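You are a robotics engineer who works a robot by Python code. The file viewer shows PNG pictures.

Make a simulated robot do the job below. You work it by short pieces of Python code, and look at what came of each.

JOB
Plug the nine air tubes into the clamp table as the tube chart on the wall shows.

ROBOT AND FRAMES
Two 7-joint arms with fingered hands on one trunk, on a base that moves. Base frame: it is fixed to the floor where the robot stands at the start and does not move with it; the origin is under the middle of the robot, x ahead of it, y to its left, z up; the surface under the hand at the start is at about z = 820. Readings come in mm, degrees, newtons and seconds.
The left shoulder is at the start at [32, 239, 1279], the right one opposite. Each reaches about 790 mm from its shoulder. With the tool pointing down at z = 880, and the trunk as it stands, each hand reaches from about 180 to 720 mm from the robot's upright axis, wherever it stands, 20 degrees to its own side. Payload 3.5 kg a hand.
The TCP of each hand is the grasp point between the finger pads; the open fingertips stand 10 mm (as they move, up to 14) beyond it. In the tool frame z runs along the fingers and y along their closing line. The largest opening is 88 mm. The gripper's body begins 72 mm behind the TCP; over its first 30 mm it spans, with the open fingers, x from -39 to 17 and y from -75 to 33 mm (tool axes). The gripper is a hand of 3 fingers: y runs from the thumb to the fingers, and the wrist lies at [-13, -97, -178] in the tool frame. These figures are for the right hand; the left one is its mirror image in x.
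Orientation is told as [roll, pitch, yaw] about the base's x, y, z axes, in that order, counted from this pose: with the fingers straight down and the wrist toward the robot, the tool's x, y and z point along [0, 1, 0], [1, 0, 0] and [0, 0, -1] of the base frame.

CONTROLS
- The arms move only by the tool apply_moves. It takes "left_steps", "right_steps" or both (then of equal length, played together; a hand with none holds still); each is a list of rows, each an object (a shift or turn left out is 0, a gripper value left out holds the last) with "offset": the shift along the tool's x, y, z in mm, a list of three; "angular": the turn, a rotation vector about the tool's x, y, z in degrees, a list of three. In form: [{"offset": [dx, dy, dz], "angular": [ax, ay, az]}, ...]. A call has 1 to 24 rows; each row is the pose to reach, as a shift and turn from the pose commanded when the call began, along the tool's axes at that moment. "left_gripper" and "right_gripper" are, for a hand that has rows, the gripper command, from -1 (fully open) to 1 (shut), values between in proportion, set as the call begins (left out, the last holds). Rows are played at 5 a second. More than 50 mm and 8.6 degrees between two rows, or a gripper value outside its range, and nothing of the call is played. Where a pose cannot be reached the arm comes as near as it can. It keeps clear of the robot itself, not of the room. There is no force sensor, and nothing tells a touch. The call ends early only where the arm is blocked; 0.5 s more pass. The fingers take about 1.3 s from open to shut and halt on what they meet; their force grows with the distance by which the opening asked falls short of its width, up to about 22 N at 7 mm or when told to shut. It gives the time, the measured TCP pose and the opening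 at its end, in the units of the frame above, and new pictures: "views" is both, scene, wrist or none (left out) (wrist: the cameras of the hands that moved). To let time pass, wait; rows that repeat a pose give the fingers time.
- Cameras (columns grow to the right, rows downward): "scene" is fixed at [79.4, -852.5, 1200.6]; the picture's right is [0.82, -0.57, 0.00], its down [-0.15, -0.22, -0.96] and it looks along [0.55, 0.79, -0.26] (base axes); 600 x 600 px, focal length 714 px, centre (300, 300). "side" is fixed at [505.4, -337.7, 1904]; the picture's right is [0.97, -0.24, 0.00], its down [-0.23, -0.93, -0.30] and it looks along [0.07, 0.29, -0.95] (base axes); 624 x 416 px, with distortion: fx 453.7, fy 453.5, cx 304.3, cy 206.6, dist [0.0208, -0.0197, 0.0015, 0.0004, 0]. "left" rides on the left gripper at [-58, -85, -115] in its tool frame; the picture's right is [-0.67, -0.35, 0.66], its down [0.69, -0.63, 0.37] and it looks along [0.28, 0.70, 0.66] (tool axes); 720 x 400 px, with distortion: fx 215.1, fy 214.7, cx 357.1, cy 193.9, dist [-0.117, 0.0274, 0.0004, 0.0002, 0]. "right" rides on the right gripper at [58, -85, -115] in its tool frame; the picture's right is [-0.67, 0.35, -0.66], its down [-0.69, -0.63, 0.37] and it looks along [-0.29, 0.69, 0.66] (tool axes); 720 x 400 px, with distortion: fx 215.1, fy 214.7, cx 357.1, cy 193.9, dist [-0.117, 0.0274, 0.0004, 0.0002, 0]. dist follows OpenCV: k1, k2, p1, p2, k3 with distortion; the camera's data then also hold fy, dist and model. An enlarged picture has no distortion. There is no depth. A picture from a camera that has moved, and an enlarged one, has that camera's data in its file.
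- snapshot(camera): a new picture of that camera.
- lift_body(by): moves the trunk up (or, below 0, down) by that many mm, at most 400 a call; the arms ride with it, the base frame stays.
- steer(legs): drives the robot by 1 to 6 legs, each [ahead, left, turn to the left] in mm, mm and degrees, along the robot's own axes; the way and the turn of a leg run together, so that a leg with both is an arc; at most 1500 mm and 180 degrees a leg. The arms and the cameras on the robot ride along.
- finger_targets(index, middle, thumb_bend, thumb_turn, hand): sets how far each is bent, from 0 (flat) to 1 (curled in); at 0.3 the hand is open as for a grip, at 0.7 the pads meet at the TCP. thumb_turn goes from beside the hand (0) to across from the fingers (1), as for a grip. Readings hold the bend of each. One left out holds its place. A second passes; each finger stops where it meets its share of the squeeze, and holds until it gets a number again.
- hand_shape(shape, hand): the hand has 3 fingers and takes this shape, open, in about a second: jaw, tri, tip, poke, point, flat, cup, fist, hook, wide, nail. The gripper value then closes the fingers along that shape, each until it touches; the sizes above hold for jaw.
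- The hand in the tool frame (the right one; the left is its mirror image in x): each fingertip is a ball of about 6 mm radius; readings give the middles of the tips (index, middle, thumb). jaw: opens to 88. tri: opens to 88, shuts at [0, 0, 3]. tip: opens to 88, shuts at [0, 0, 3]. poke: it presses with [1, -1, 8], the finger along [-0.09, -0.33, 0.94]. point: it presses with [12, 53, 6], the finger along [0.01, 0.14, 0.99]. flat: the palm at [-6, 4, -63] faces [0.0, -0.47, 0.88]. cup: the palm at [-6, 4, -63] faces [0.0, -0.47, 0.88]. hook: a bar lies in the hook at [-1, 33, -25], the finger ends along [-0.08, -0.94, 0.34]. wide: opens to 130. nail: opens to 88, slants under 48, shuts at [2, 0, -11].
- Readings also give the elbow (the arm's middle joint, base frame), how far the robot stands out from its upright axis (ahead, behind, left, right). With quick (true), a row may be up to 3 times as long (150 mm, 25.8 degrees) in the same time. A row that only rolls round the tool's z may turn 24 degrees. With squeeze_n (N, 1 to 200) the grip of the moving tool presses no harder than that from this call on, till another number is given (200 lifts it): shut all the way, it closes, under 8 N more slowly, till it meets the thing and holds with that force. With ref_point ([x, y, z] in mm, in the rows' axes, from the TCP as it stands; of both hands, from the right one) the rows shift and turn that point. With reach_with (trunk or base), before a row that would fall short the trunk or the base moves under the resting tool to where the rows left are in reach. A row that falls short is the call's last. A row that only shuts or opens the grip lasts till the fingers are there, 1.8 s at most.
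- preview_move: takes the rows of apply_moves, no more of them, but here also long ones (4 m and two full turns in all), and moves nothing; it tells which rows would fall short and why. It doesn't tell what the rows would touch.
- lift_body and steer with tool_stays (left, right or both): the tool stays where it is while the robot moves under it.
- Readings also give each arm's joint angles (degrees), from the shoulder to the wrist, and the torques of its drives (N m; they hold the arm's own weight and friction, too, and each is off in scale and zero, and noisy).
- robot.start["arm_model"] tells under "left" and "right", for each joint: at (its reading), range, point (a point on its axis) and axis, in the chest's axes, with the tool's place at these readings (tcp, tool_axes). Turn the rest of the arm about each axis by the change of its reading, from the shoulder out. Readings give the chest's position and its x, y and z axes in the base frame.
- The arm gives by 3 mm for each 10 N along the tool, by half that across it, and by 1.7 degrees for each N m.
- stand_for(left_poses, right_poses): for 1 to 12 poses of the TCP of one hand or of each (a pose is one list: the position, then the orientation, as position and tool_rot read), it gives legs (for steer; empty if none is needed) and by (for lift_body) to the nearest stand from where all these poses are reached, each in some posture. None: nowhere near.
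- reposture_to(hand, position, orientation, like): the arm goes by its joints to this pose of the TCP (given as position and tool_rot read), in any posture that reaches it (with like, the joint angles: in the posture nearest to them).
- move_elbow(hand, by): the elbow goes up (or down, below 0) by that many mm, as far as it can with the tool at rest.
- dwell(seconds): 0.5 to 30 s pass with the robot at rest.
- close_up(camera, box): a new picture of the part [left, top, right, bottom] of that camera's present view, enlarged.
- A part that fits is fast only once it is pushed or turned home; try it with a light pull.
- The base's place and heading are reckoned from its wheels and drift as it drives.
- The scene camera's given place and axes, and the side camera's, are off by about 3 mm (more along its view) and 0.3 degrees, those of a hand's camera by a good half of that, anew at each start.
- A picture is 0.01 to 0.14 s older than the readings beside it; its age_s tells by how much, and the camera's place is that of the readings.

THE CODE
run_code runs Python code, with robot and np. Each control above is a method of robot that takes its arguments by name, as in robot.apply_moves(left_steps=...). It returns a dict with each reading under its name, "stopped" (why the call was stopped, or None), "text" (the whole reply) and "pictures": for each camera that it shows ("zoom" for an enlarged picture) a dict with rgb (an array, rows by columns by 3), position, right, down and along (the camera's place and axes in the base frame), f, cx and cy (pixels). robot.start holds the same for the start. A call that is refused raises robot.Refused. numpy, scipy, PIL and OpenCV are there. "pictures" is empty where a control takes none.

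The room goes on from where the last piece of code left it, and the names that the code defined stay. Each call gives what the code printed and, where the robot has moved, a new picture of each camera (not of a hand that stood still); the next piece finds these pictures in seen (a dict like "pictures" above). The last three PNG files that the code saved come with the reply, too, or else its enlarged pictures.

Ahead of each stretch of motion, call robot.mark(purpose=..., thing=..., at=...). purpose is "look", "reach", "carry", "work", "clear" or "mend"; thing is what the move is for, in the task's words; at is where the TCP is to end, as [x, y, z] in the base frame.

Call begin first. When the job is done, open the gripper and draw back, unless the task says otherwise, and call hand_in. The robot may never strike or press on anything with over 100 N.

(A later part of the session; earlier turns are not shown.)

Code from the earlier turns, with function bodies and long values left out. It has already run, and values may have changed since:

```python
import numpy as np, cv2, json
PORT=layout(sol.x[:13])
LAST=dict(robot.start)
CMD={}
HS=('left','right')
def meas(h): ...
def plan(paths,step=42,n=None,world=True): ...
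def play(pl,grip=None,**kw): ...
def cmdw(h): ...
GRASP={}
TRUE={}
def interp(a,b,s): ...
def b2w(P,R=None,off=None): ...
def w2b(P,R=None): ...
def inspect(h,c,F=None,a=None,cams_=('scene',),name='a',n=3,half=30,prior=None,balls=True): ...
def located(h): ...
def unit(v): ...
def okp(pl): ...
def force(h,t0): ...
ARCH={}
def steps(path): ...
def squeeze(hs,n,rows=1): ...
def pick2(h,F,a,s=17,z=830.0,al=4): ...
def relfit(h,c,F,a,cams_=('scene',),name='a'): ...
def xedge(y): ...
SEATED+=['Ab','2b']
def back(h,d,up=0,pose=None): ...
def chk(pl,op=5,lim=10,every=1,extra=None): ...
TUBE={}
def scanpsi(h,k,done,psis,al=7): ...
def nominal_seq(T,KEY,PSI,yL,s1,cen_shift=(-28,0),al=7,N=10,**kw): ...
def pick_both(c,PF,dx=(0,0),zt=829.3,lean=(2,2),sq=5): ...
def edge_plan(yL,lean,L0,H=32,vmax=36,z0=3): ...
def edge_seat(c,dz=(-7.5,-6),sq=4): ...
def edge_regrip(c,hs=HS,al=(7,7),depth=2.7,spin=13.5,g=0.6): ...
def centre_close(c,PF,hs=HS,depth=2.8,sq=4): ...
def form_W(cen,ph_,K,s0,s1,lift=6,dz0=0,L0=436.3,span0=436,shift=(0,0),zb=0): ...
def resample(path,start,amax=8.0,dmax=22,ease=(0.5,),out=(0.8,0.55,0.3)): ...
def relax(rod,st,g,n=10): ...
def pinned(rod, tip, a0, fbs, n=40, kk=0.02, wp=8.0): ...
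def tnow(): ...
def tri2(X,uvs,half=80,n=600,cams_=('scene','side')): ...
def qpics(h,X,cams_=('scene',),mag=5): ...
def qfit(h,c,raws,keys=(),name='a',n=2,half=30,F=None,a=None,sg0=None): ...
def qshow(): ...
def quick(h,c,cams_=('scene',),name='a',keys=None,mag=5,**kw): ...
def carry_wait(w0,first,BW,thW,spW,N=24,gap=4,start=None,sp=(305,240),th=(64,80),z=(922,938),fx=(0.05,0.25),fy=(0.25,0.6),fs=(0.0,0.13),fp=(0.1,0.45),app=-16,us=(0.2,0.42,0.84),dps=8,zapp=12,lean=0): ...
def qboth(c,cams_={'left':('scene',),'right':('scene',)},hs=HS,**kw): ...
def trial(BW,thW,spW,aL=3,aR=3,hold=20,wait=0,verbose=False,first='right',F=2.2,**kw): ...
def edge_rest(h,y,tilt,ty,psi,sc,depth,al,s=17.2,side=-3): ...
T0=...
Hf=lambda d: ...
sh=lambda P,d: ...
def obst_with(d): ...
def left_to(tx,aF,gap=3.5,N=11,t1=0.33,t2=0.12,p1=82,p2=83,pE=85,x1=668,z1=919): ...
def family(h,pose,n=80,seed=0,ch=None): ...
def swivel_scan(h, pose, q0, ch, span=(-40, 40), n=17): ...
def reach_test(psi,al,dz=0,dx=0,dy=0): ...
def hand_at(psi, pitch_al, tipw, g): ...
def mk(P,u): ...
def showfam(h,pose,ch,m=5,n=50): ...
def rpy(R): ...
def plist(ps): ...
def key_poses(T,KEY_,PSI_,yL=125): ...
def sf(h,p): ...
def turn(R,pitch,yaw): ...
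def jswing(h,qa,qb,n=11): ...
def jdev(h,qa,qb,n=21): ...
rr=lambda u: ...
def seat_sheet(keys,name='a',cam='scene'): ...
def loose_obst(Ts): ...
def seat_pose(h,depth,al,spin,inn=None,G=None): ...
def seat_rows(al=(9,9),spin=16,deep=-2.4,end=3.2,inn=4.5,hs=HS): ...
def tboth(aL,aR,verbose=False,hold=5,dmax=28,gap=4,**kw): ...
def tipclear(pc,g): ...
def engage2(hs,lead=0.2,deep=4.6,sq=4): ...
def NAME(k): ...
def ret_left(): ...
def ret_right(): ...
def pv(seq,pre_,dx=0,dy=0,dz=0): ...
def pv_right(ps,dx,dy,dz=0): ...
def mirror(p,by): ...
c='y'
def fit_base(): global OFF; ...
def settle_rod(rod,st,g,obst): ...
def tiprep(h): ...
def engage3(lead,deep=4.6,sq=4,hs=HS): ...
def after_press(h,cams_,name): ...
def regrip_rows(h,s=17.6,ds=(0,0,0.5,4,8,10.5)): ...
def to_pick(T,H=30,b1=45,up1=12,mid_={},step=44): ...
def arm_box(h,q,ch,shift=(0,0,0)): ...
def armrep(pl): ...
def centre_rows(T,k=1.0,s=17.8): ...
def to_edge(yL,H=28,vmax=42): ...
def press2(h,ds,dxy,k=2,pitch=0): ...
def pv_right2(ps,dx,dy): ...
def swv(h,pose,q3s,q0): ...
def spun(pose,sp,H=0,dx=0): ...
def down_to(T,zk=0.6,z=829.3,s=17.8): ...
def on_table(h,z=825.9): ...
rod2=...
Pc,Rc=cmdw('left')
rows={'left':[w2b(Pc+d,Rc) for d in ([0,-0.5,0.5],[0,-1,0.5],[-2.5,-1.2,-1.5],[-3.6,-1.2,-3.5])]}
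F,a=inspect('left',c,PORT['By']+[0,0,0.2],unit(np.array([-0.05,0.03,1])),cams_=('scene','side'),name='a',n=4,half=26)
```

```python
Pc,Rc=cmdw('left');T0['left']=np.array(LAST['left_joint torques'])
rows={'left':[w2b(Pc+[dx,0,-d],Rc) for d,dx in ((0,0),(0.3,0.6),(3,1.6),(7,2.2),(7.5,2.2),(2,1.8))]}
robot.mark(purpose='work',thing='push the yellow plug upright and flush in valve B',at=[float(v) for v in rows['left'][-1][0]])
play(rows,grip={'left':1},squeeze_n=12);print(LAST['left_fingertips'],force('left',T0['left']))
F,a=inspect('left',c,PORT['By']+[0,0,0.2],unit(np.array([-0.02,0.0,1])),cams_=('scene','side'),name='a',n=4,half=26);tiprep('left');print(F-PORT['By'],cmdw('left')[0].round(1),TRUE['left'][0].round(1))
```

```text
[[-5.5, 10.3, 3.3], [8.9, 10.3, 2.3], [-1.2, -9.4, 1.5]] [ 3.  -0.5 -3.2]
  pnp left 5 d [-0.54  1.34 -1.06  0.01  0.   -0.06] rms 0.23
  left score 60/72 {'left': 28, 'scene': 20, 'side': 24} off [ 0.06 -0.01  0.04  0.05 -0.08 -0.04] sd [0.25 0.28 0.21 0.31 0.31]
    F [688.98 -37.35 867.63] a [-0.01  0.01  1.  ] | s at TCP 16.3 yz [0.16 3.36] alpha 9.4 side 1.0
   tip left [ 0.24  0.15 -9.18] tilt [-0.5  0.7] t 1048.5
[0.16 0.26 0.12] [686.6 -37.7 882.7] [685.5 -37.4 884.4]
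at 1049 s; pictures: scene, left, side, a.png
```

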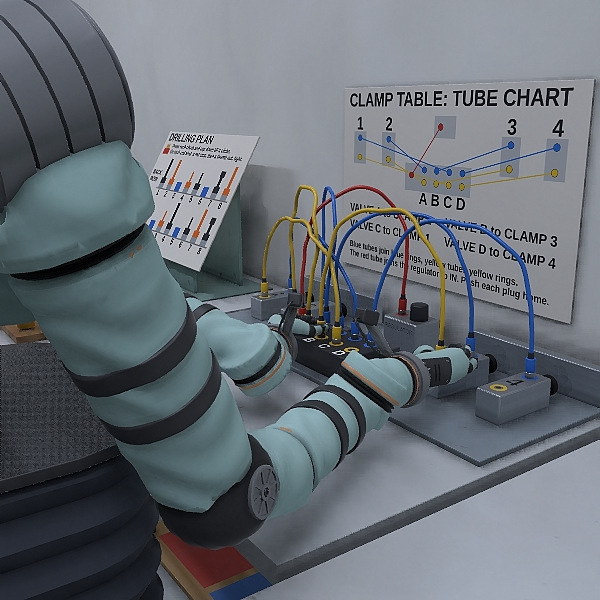

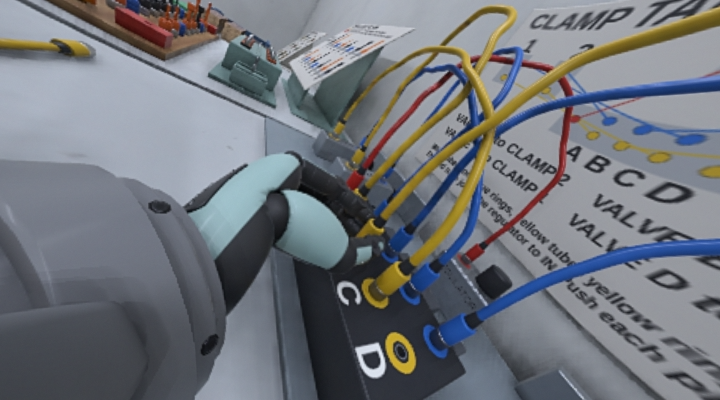

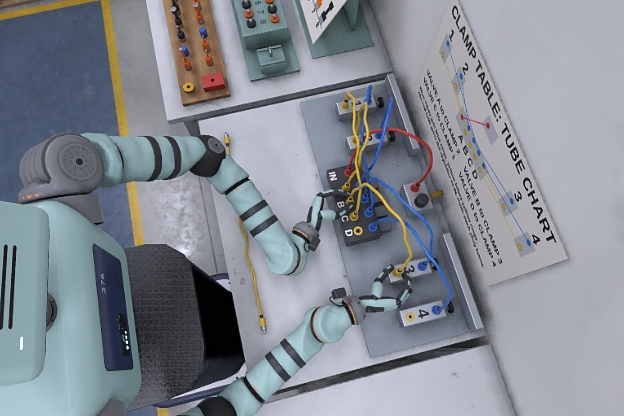

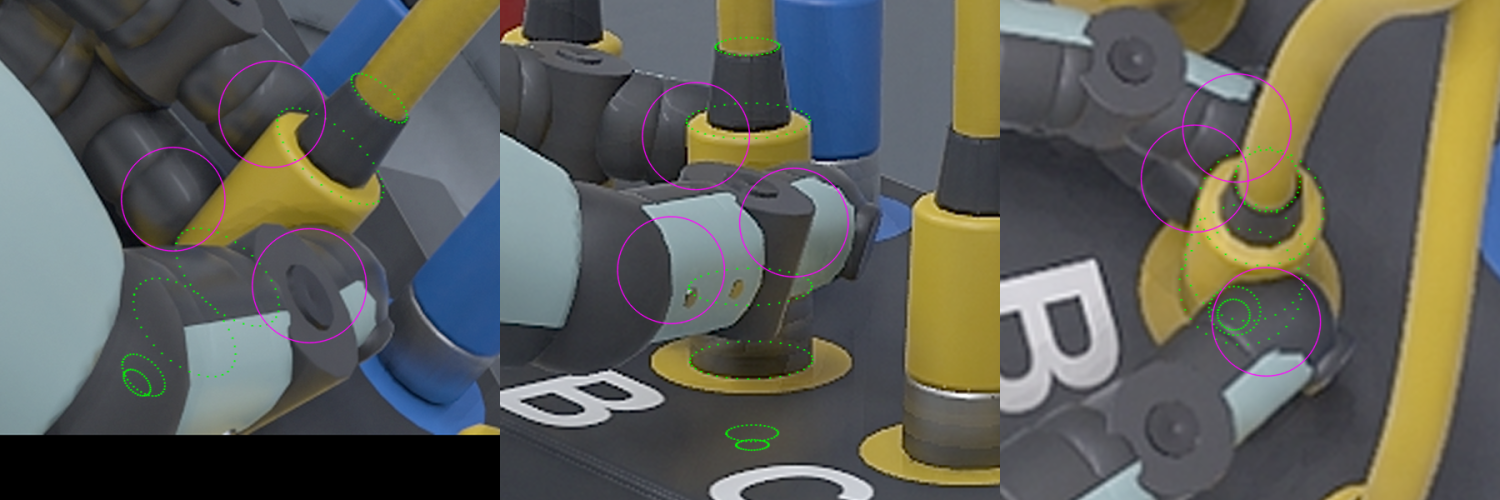

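```python
rows={'left':press2('left',[-4.5,-8.5],(0,0))}
robot.mark(purpose='work',thing='light pull to check the yellow plug in valve B',at=[float(v) for v in rows['left'][-1][0]])
play(rows);print(LAST['left_fingertips'],force('left',T0['left']))
F,a=inspect('left',c,F,a,cams_=('scene','side'),name='a',n=3,half=26);tiprep('left');print(F-PORT['By'],cmdw('left')[0].round(1),TRUE['left'][0].round(1))
for k in ('By','3y'):
    if k not in SEATED: SEATED.append(k)
ARCH['B3y']=rod2.P.copy()
```

```text
[[-5.8, 8.2, 3.6], [9.8, 9.9, 4.4], [4.0, -11.1, 1.7]] [0.9 0.6 6.8]
  pnp left 5 d [-0.21  1.46 -0.73  0.   -0.   -0.06] rms 0.16
  left score 52/67 {'left': 27, 'scene': 14, 'side': 26} off [ 0.08  0.04  0.05  0.04 -0.12 -0.07] sd [0.28 0.29 0.21 0.32 0.33]
    F [688.67 -37.33 867.74] a [0.02 0.03 1.  ] | s at TCP 23.3 yz [-0.22  2.81] alpha 7.9 side 1.9
   tip left [-0.32  0.03 -9.05] tilt [1.1 1.6] t 1049.6
[-0.15  0.28  0.24] [686.6 -37.7 891.2] [686.3 -36.5 891.5]
at 1050 s; pictures: scene, left, side, a.png
```

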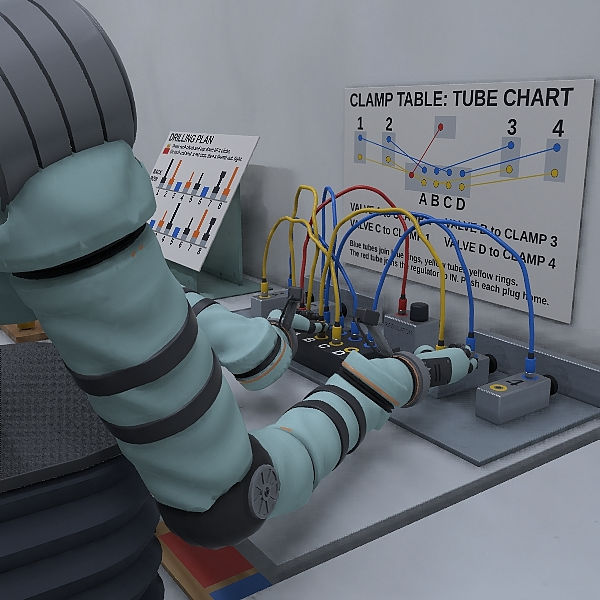

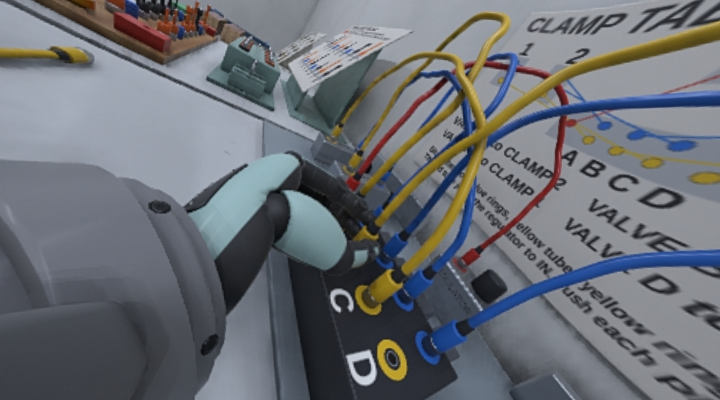

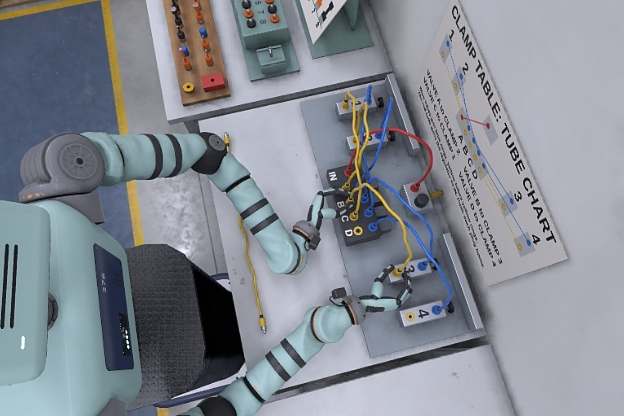

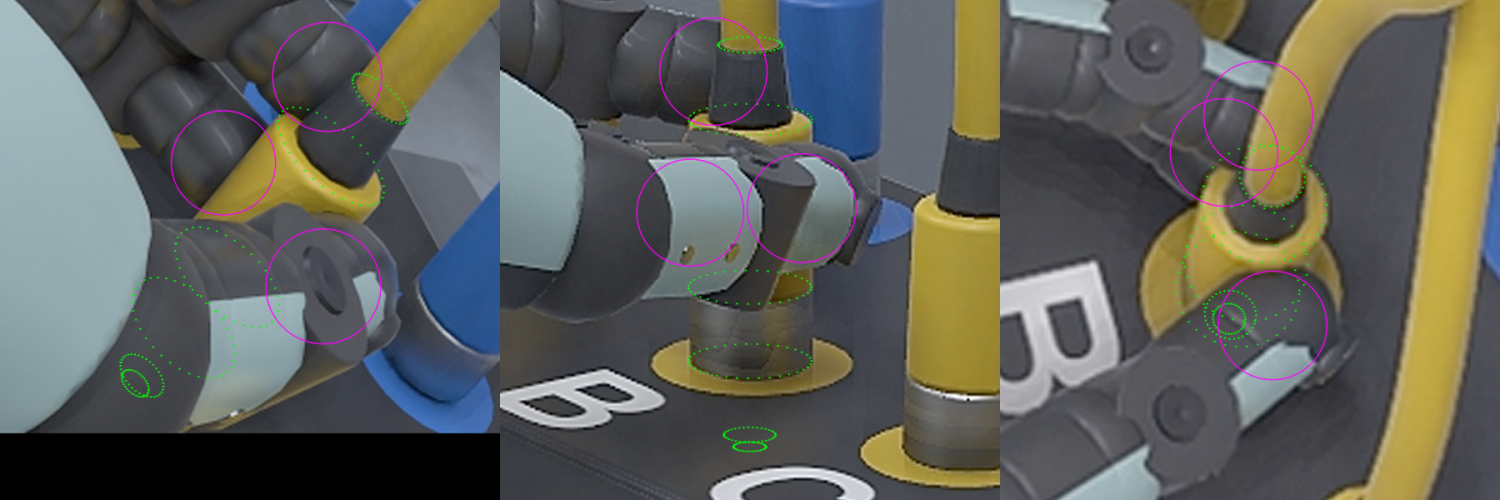

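```python
T='T2';hv={}
for h in HS:
    F,a=TUBE[T][h];pg=pick2(h,F,unit(a*[1,1,0]),s=17.8,z=829.3,al=2);hv[h]=spun(pg,5 if h=='left' else 0,30,-2 if h=='left' else 0)
l1=back('left',50,10);r1=back('right',42,18)
wps={'left':[l1,(np.array([590,0,930.]),interp(l1,hv['left'],0.22)[1]),(np.array([510,130,925.]),interp(l1,hv['left'],0.62)[1]),hv['left']],'right':[r1,(np.array([570,-265,925.]),interp(r1,hv['right'],0.5)[1]),hv['right']]}
C0_=dict(CMD);first={'left':[w2b(*back('left',d,u)) for d,u in ((0.2,-0.5),(1.5,0),(9,1.5))],'right':[w2b(*back('right',d,u)) for d,u in ((1,0.5),(4,2),(10,5))]}
for h in HS: CMD[h]=first[h][-1]
pl=plan(wps,step=44);CMD.update(C0_);pl={h:first[h]+pl[h] for h in HS}
print(len(pl['left']),steps({h:[CMD[h]]+pl[h] for h in HS}));chk({h:pl[h][2:] for h in HS},op=3,lim=12);print(okp(pl)[1][:300]);armrep(pl)
KEY={'left':'Dy','right':'4y'};PSI={'left':92,'right':50}
scanpsi('left','Dy',[],range(84,104,4))
seq=nominal_seq(T,KEY,PSI,170,28,cen_shift=(-26,-25),N=7,th=(70,90),sp=(320,270),fs=(0.05,0.25))
for h in HS: seq[h]=seq[h][1:];seq[h][1]=spun(seq[h][0],4,28,15)
full={h:pl[h][3::3]+[pl[h][-1]]+[w2b(*p) for p in seq[h]] for h in HS};print(len(full['left']),okp(full)[1][:300])
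```

```text
21 {'left': (np.float64(31.0), np.float64(7.5)), 'right': (np.float64(25.2), np.float64(5.8))}
  left [(0, (2.7, 'middle', 'plug By'))]
  right [(0, (3.9, 'index', 'plug 3y'))]
every row is in reach
  left err 0 (46, 'table') end [ 11. 107. -65. 130. 145.  33. -71.] [ 197.  330. 1272.]
  right err 0 (41, 'table') end [   1.    8.  -51.  131.   15. -123.   83.] [ 171. -464.  905.]
left Dy 84:4 inde/Cy | 88:6 inde/Cy | 92:7 inde/Cy | 96:8 inde/Cy | 100:10 inde/Cy
21 every row is in reach
at 1050 s; pictures: scene, side
```

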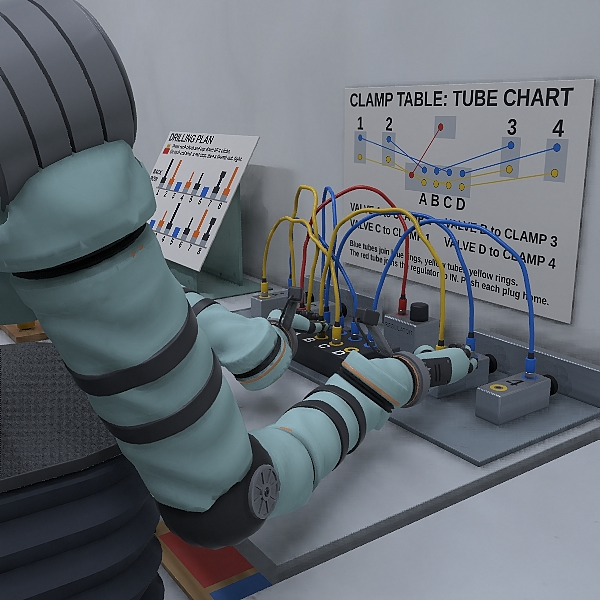

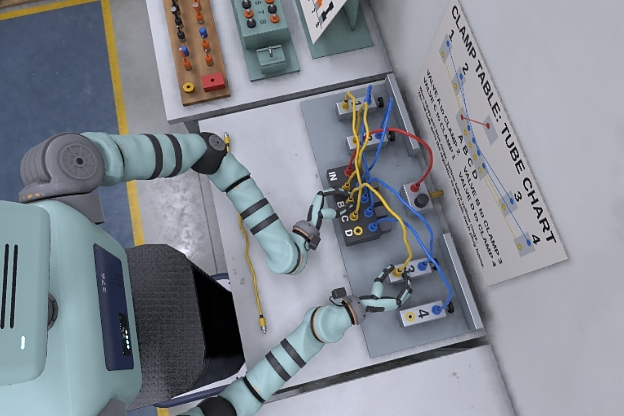

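```python
robot.mark(purpose='reach',thing='yellow tube for valve D to clamp 4',at=[float(v) for v in pl['left'][-1][0]])
play(pl,grip={'left':0.59,'right':0.56})
for h in HS: print(h,LAST[h+'_position'],LAST[h+'_opening'],np.round(LAST[h+'_joint angles']),LAST[h+'_fingertips'])
seat_sheet(['Ay','By','Cy','3y','1y','2y','3b','Bb'],name='c')
for h in HS:
    F,a=TUBE[T][h];F,a,d=relfit(h,c,F,a,cams_=('side','scene'),name='a' if h=='left' else 'b');TUBE[T][h]=(F,a);print(F.round(1),a.round(2),(cmdw(h)[0]-TRUE[h][0]).round(1))
```

```text
left [424.6, 214.6, 860.5] 18.2 [ 31. 108. -87. 131. 140.  34. -68.] [[-5.4, 14.4, 2.6], [9.5, 15.4, 3.3], [0.0, -16.6, 2.1]]
right [421.9, -253.1, 859.2] 19.7 [  17.   19.  -60.  132.   34. -135.  110.] [[4.8, 14.6, 3.0], [-8.7, 16.3, 3.0], [-0.2, -16.8, 3.0]]
  left score 55/77 s17.5 in tool [-3.2  1.4 33.9] a [-1.    0.04 -0.06] tcp [428.12 216.54 859.53]
[433.8 231.7 825.5] [-0.08 -1.    0.02] [ 1.  -1.4 -0.2]
  right score 32/34 s17.5 in tool [-1.8  0.9 35.5] a [1.   0.03 0.01] tcp [ 423.7  -251.61  858.36]
[ 424.1 -272.1  823.7] [ 0.03  1.   -0.04] [-0.3 -2.2  0.9]
at 1055 s; pictures: scene, right, left, side, c.png, a.png, b.png
```

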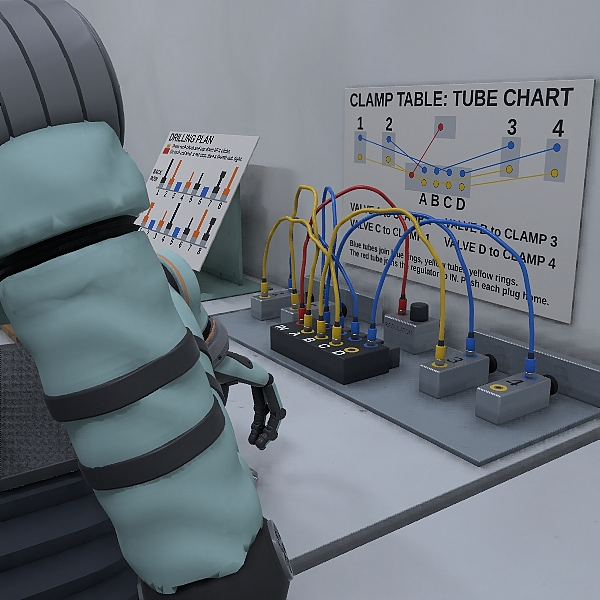

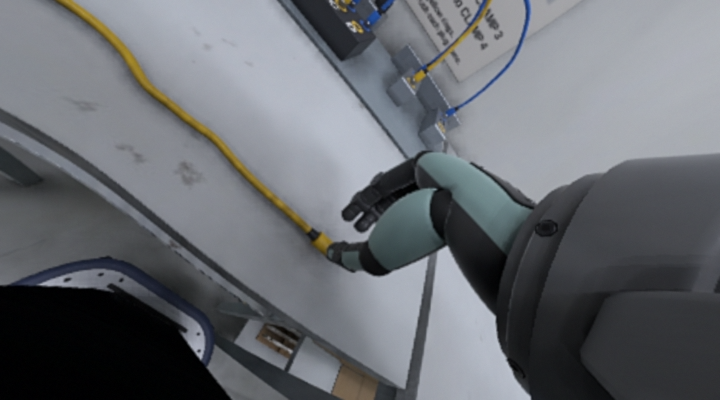

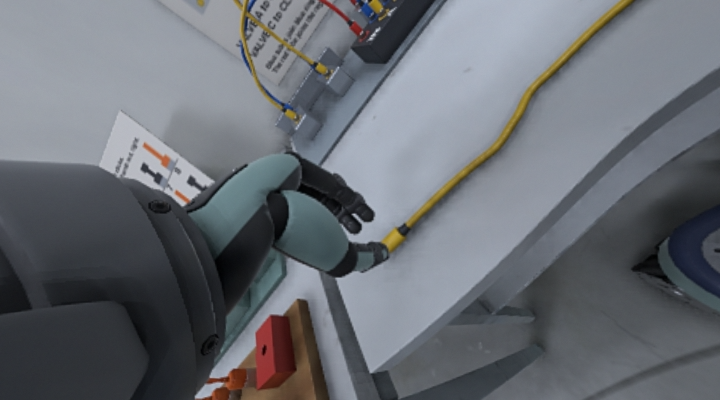

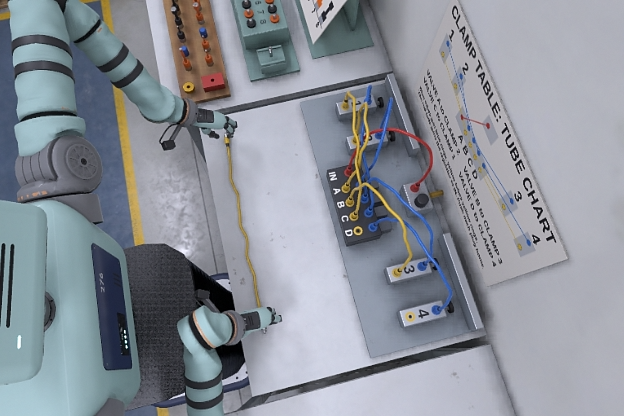

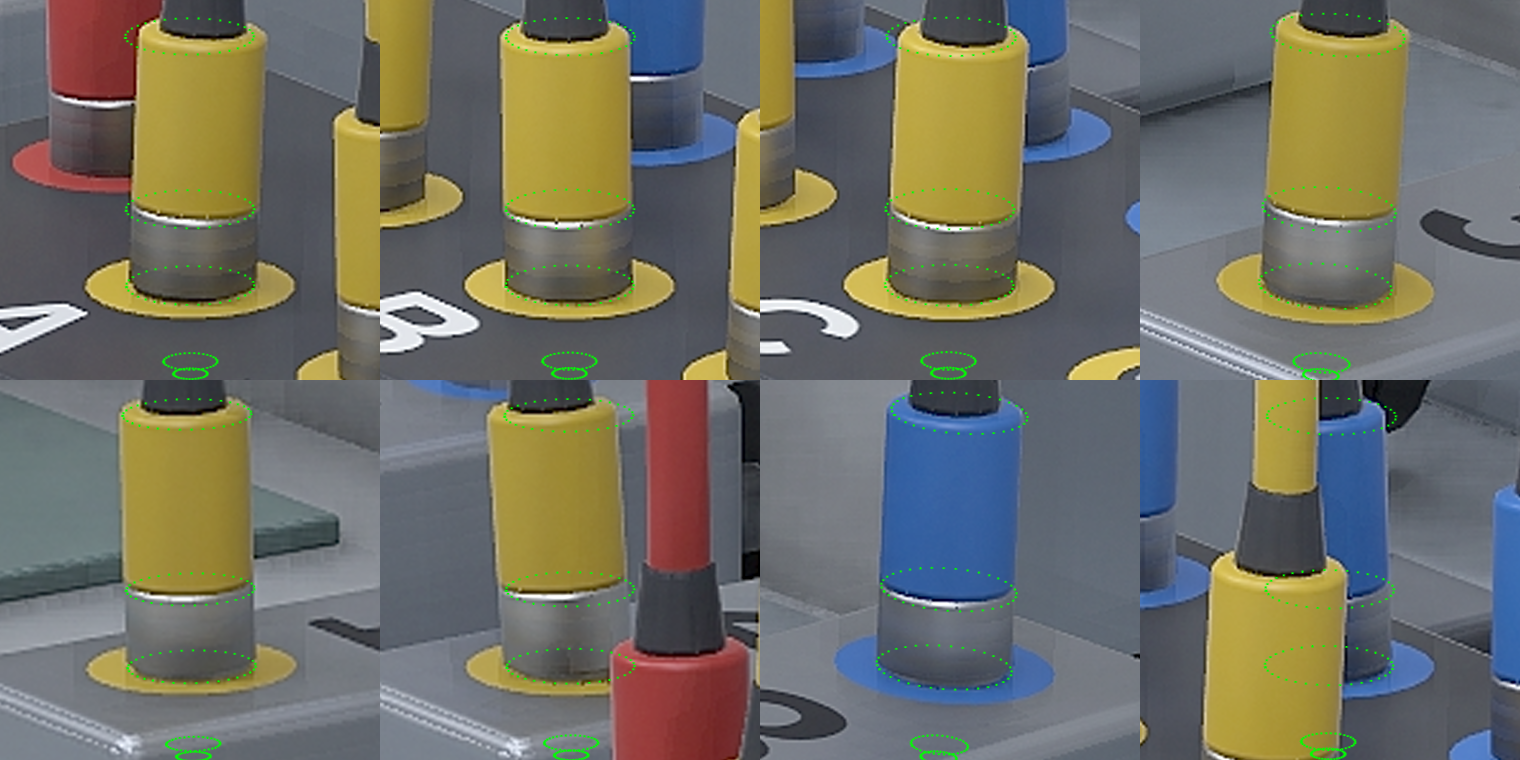

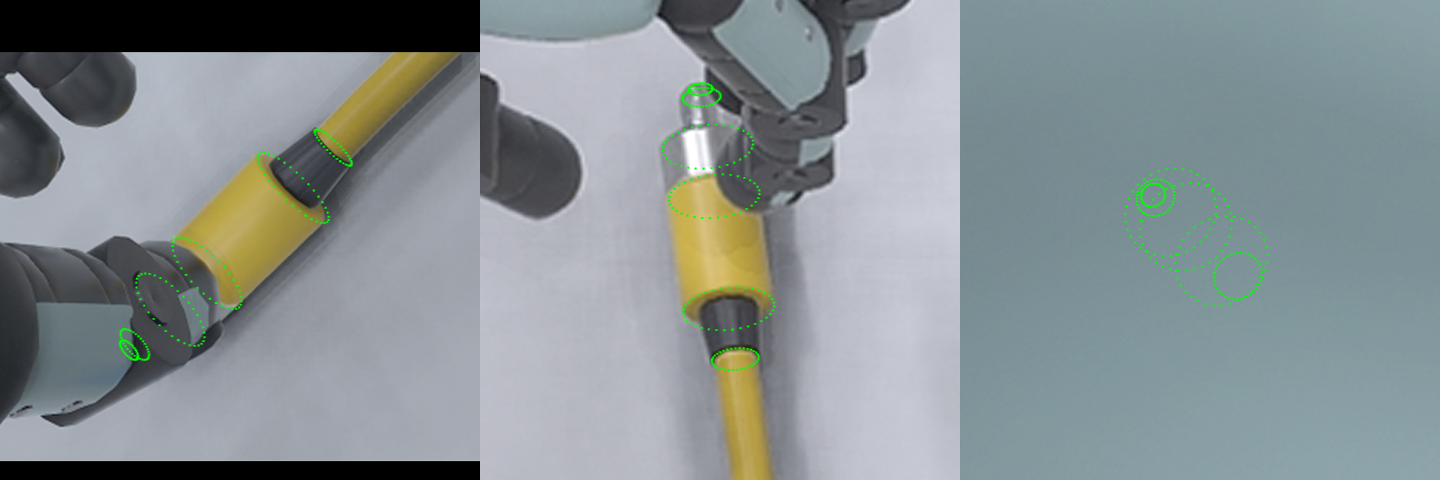

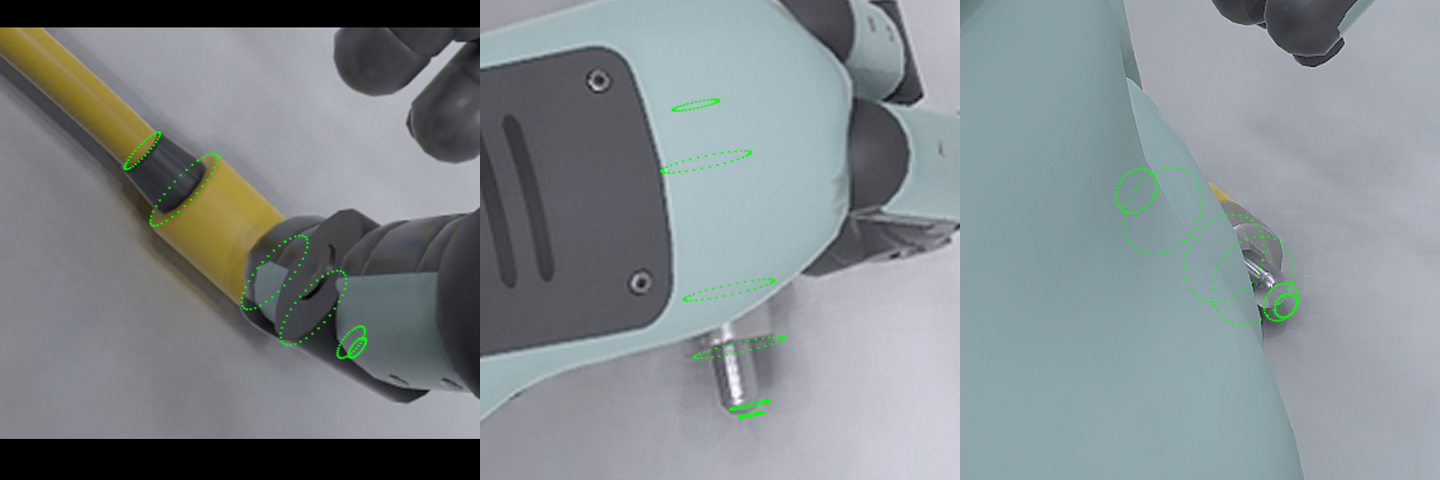

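```python
TUBE[T]['right']=(np.array([423.0,-271.7,825.9]),np.array([0,1.,0]));TRUE['right']=(TRUE['right'][0]+[0.15,-0.75,0],TRUE['right'][1])
TRUE['left']=(TRUE['left'][0]+[0,-0.7,0],TRUE['left'][1])
pl=down_to(T,s=17.9);ok_,t=okp(pl);print(len(pl['left']),t[:100]);assert ok_;play(pl)
def relfit2(h,cams_,name):
    F,a=TUBE[T][h];F0=F.copy();located(h);G_=dict(GRASP)
    F,a=inspect(h,c,F,a,cams_=cams_,name=name,prior=on_table(h));TUBE[T][h]=(F,a);print(F0.round(1),(cmdw(h)[0]-TRUE[h][0]).round(1),LAST[h+'_fingertips'],np.round(LAST[h+'_joint angles']))
relfit2('left',('side',),'a');relfit2('right',('side','scene'),'b')
```

```text
2 every row is in reach
  pnp left 0 d [0. 0. 0. 0. 0. 0.] rms None
  left score 60/82 {'left': 37, 'side': 45} off [-0.01 -1.   -0.13 -0.04] sd [0.19 0.24 0.19 0.11 0.14]
    F [433.48 231.8  825.92] a [-0.07 -1.    0.01] | s at TCP 16.5 yz [0.12 3.63] alpha 2.2 side 0.7
[433.8 231.7 825.5] [ 1.4 -2.2 -0.5] [[-5.4, 14.4, 2.6], [9.5, 15.4, 3.3], [0.0, -16.6, 2.1]] [ 34. 102. -88. 127. 155.  34. -79.]
  pnp right 0 d [0. 0. 0. 0. 0. 0.] rms None
  right score 29/34 {'right': 34, 'side': 0, 'scene': 0} off [ 0.36 -0.16  0.    0.    0.    0.  ] sd [0.64 0.59 0.22 0.21 0.19]
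    F [ 422.6  -272.21  825.93] a [ 0.01  1.   -0.  ] | s at TCP 18.1 yz [0.85 5.19] alpha 2.0 side 0.3
[ 423.  -271.7  825.9] [ 1.  -1.  -1.2] [[5.4, 15.2, 3.5], [-8.7, 16.3, 3.0], [-0.2, -15.5, 1.8]] [  18.   23.  -64.  129.   31. -127.  112.]
at 1056 s; pictures: scene, right, left, side, a.png, b.png
```

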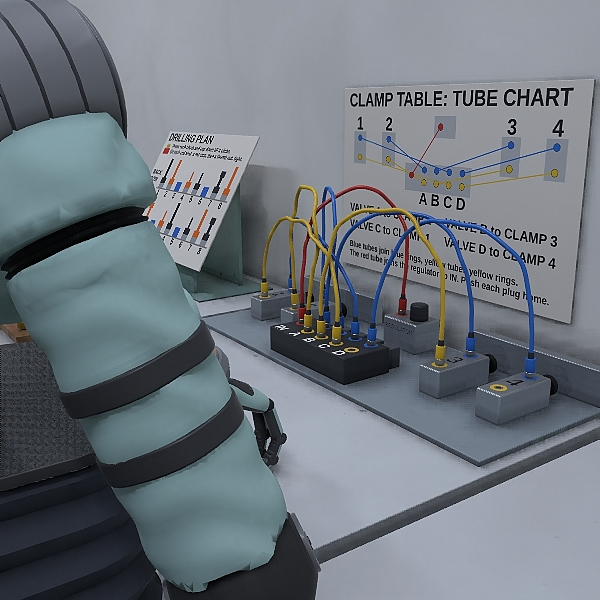

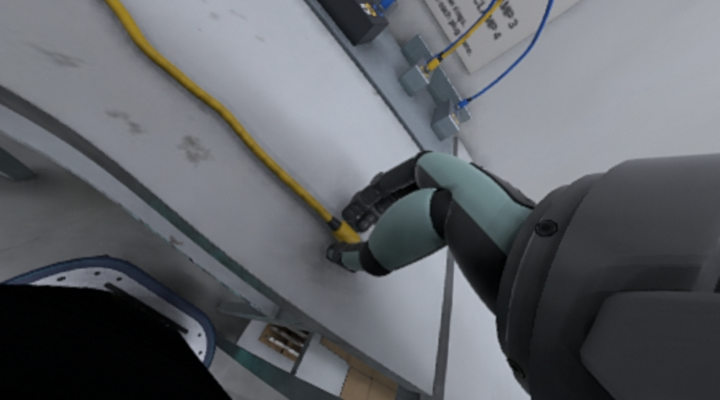

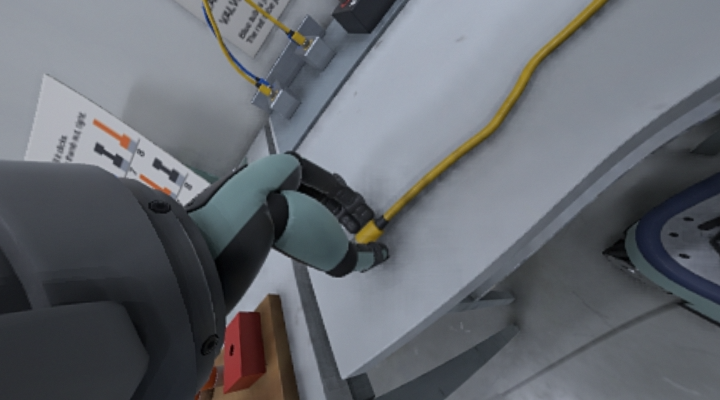

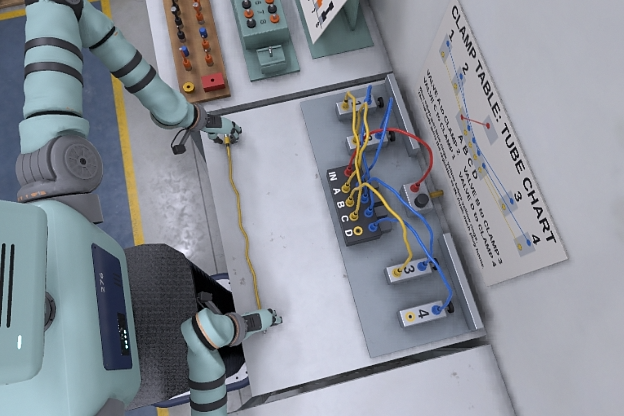

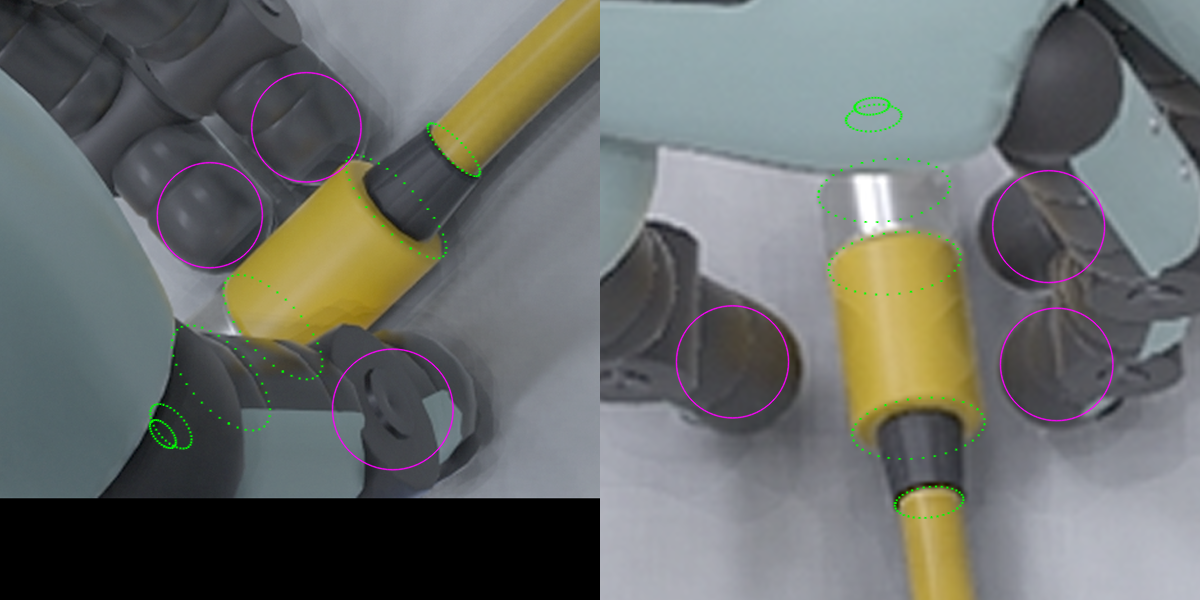

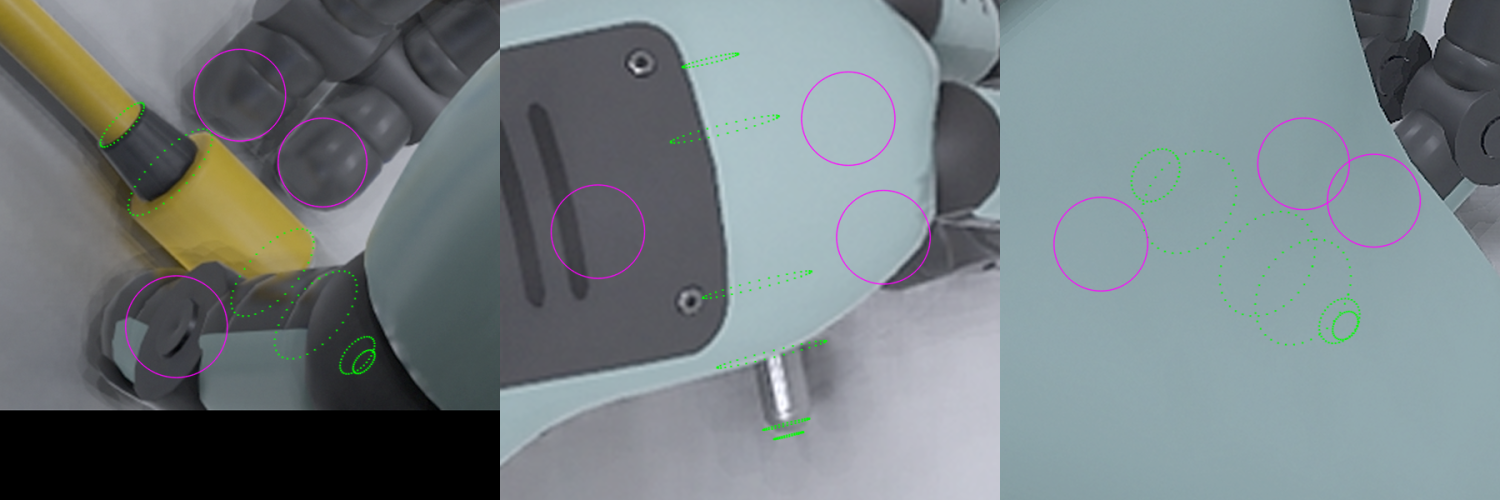

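```python
rows=centre_rows(T,k=1.1,s=17.9)
rows={h:[(rows[h][0][0]+[0,0,0.2],rows[h][0][1]),(rows[h][1][0]-[0,0,0.3],rows[h][1][1])] for h in HS}
play(rows,grip={h:1 for h in HS},squeeze_n=5)
print([(LAST[h+'_opening'],LAST[h+'_fingertips']) for h in HS])
if max(LAST[h+'_opening'] for h in HS)>10.5: squeeze(HS,5)
relfit2('left',('side',),'a');relfit2('right',('side',),'b')
pl,ok_=to_edge(172,H=28,vmax=46)
```

```text
left [ 0.1 -1.5  0. ]
right [ 0.6 -0.2  0. ]
[(7.4, [[-5.0, 9.1, 4.7], [10.1, 9.1, 3.4], [-0.4, -13.4, 3.8]]), (5.5, [[5.0, 10.5, 5.2], [-9.5, 9.7, 4.1], [0.0, -13.5, 3.0]])]
  pnp left 0 d [0. 0. 0. 0. 0. 0.] rms None
  left score 44/62 {'left': 27, 'side': 35} off [-0.71 -0.81 -0.11  0.01] sd [0.21 0.24 0.19 0.13 0.15]
    F [431.17 231.12 825.95] a [-0.06 -1.    0.  ] | s at TCP 18.6 yz [-2.03  4.64] alpha 2.0 side 1.0
[433.5 231.8 825.9] [ 1.8 -0.8 -1.8] [[-5.0, 9.1, 4.7], [10.1, 9.1, 3.4], [-0.4, -13.4, 3.8]] [ 34. 102. -88. 127. 156.  34. -79.]
  pnp right 0 d [0. 0. 0. 0. 0. 0.] rms None
  right score 24/27 {'right': 27, 'side': 0} off [-0.05  0.01  0.    0.  ] sd [0.72 0.62 0.22 0.23 0.2 ]
    F [ 424.07 -272.01  825.9 ] a [ 0.  1. -0.] | s at TCP 17.2 yz [-1.18  4.54] alpha 1.9 side 0.0
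[ 422.6 -272.2  825.9] [-1.9 -0.5 -0.9] [[5.0, 10.5, 5.2], [-9.5, 9.7, 4.1], [0.0, -13.5, 3.0]] [  18.   23.  -64.  128.   31. -127.  112.]
435.2
left [ 1.2 -0.8 -1.2] [[646.2, 170.1, 856.1], [648.7, 169.6, 848.1], [648.7, 169.8, 839.7]]
right [-1.2 -0.5 -0.9] [[643.9, -294.9, 856.3], [646.5, -295.4, 848.3], [646.5, -295.6, 839.6]]
10 {'left': (np.float64(43.2), np.float64(1.9)), 'right': (np.float64(44.0), np.float64(1.8))} every row is in reach
  left [(9, (0.7, 'index', 'plate'))]
  right [(9, (0.8, 'index', 'plate'))]
  left err 10 (135, 'table') end [  82.   70. -126.  100.  164.   44.  -68.] [ 387.  257. 1233.]
  right err 0 (114, 'table') end [ 38.  25. -51.  98.  24. -94.  88.] [ 359. -528.  984.]
at 1057 s; pictures: scene, right, left, side, a.png, b.png
```

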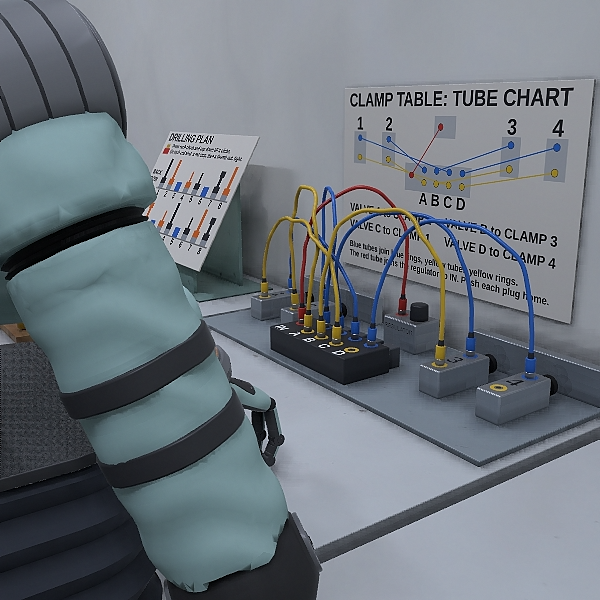

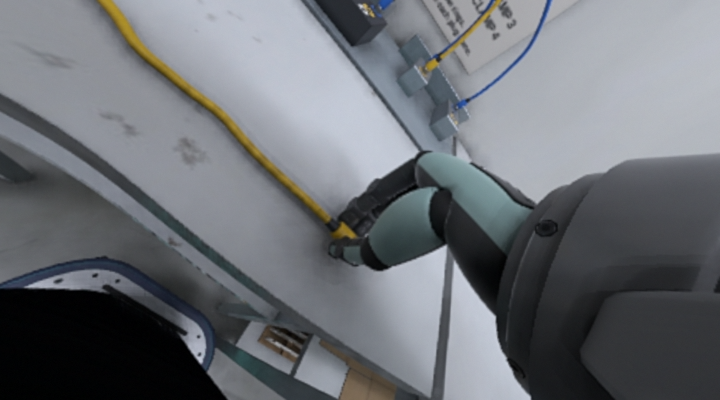

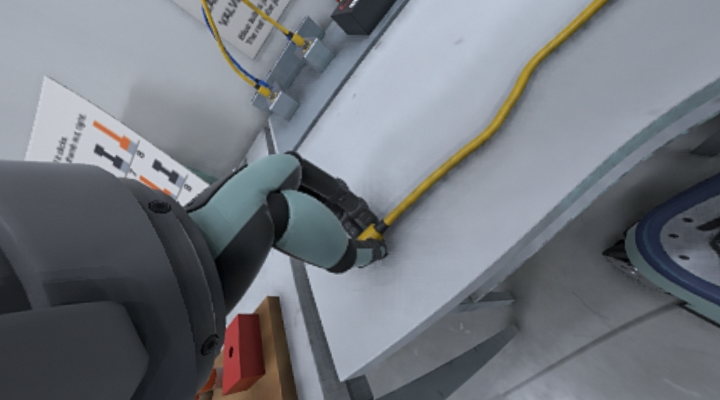

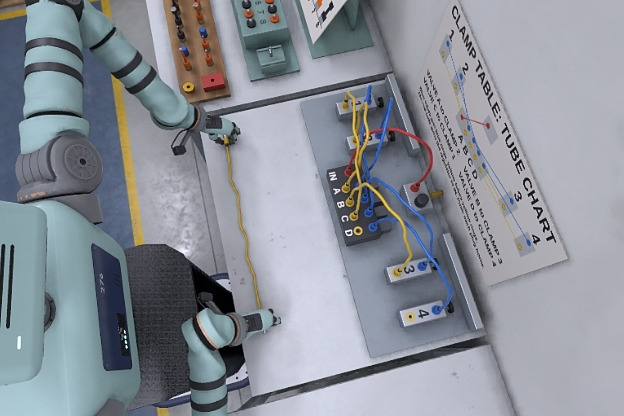

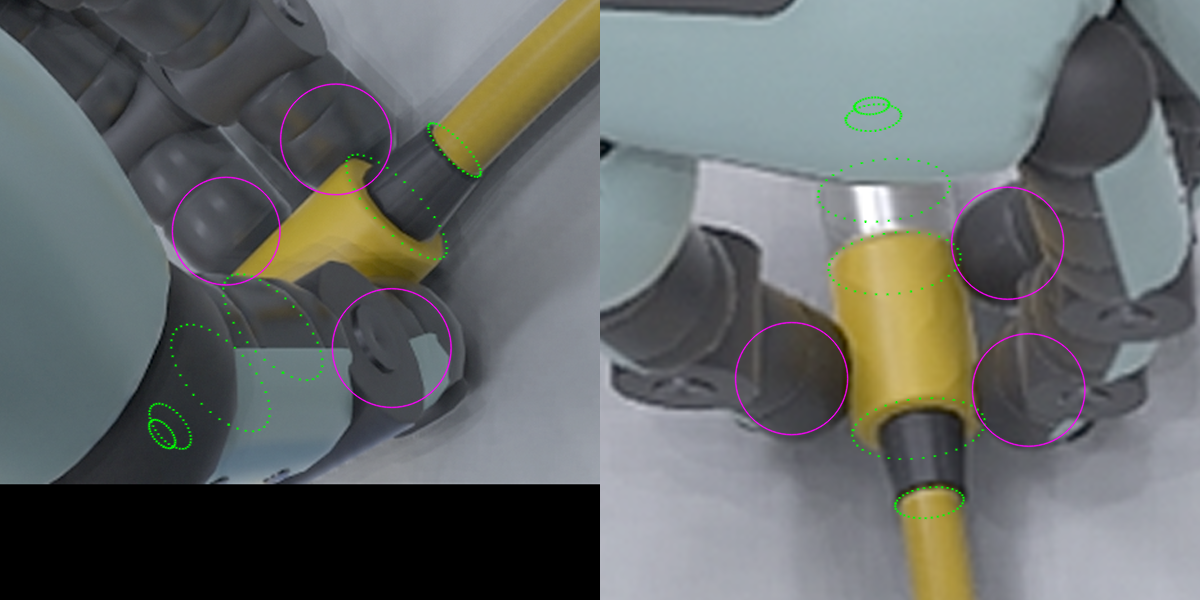

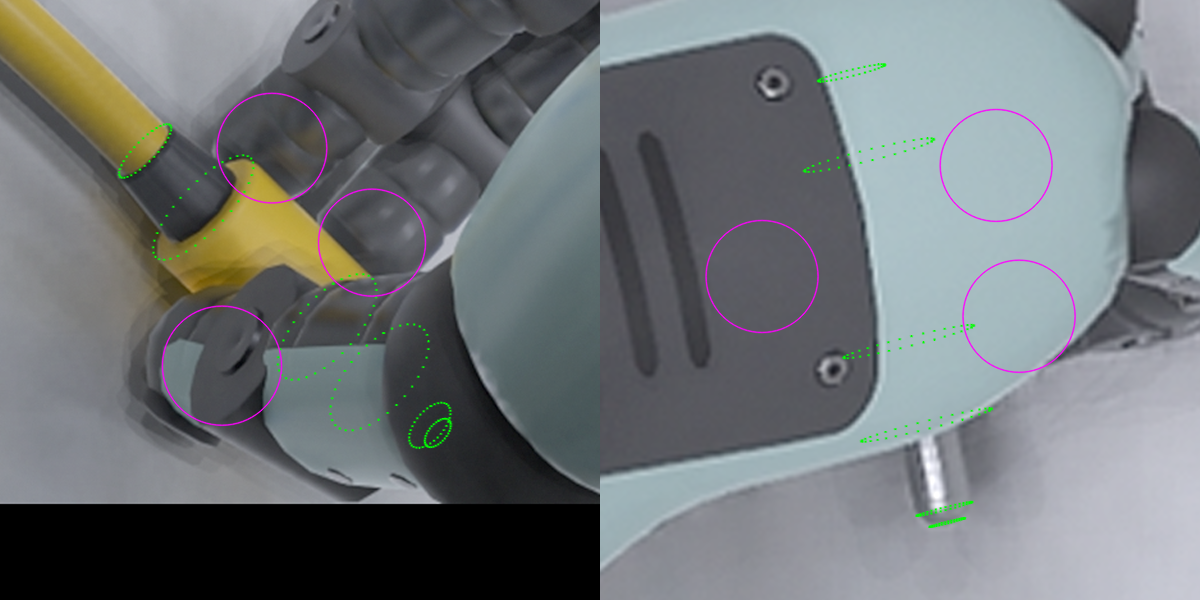

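```python
assert ok_
pl={h:[(P+[0,0,0.5],R) for P,R in pl[h]] for h in HS}
robot.mark(purpose='carry',thing='yellow tube for valve D to clamp 4',at=[float(v) for v in pl['left'][-1][0]])
play(pl,squeeze_n=4)
for h in HS: inspect(h,c,cams_=('side','scene'),name='a' if h=='left' else 'b');print(LAST[h+'_fingertips'],LAST[h+'_opening'],TRUE[h][0].round(1),round(xedge(TRUE[h][0][1]),1),np.round(LAST[h+'_joint angles']),b2w(*meas(h))[0].round(1))
```

```text
pnp left 2 d [-0.58  1.81  0.03 -0.01 -0.    0.01] rms 0.31
  left score 41/52 {'left': 28, 'side': 24, 'scene': 0} off [-0.07 -0.13 -0.02  0.01  0.    0.  ] sd [0.27 0.42 0.79 0.19 0.25]
    F [647.87 189.4  837.23] a [ 0.01 -1.   -0.07] | s at TCP 18.3 yz [-1.41  4.5 ] alpha 2.0 side 0.3
[[-5.0, 9.1, 4.7], [10.3, 10.3, 2.6], [-0.1, -11.6, 2.4]] 7.8 [648.5 170.7 840.5] 643.2 [  88.   68. -134.  102.  162.   44.  -61.] [649.2 168.8 840.6]
  pnp right 1 d [ 0.    0.66 -0.01 -0.    0.    0.01] rms 0.1
  right score 27/28 {'right': 28, 'side': 0, 'scene': 0} off [ 0. -0.  0.  0.  0.  0.] sd [1.21 1.19 1.1  1.1  0.98]
    F [ 645.68 -313.42  834.59] a [-0.03  1.   -0.02] | s at TCP 17.0 yz [-0.18  5.32] alpha 6.7 side -1.4
[[5.1, 9.9, 4.5], [-9.2, 10.7, 2.9], [-0.2, -12.5, 2.7]] 6.1 [ 644.3 -295.7  839.4] 641.5 [ 44.  30. -60. 100.  29. -96.  98.] [ 644.3 -296.4  839.4]
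at 1059 s; pictures: scene, right, left, side, a.png, b.png
```

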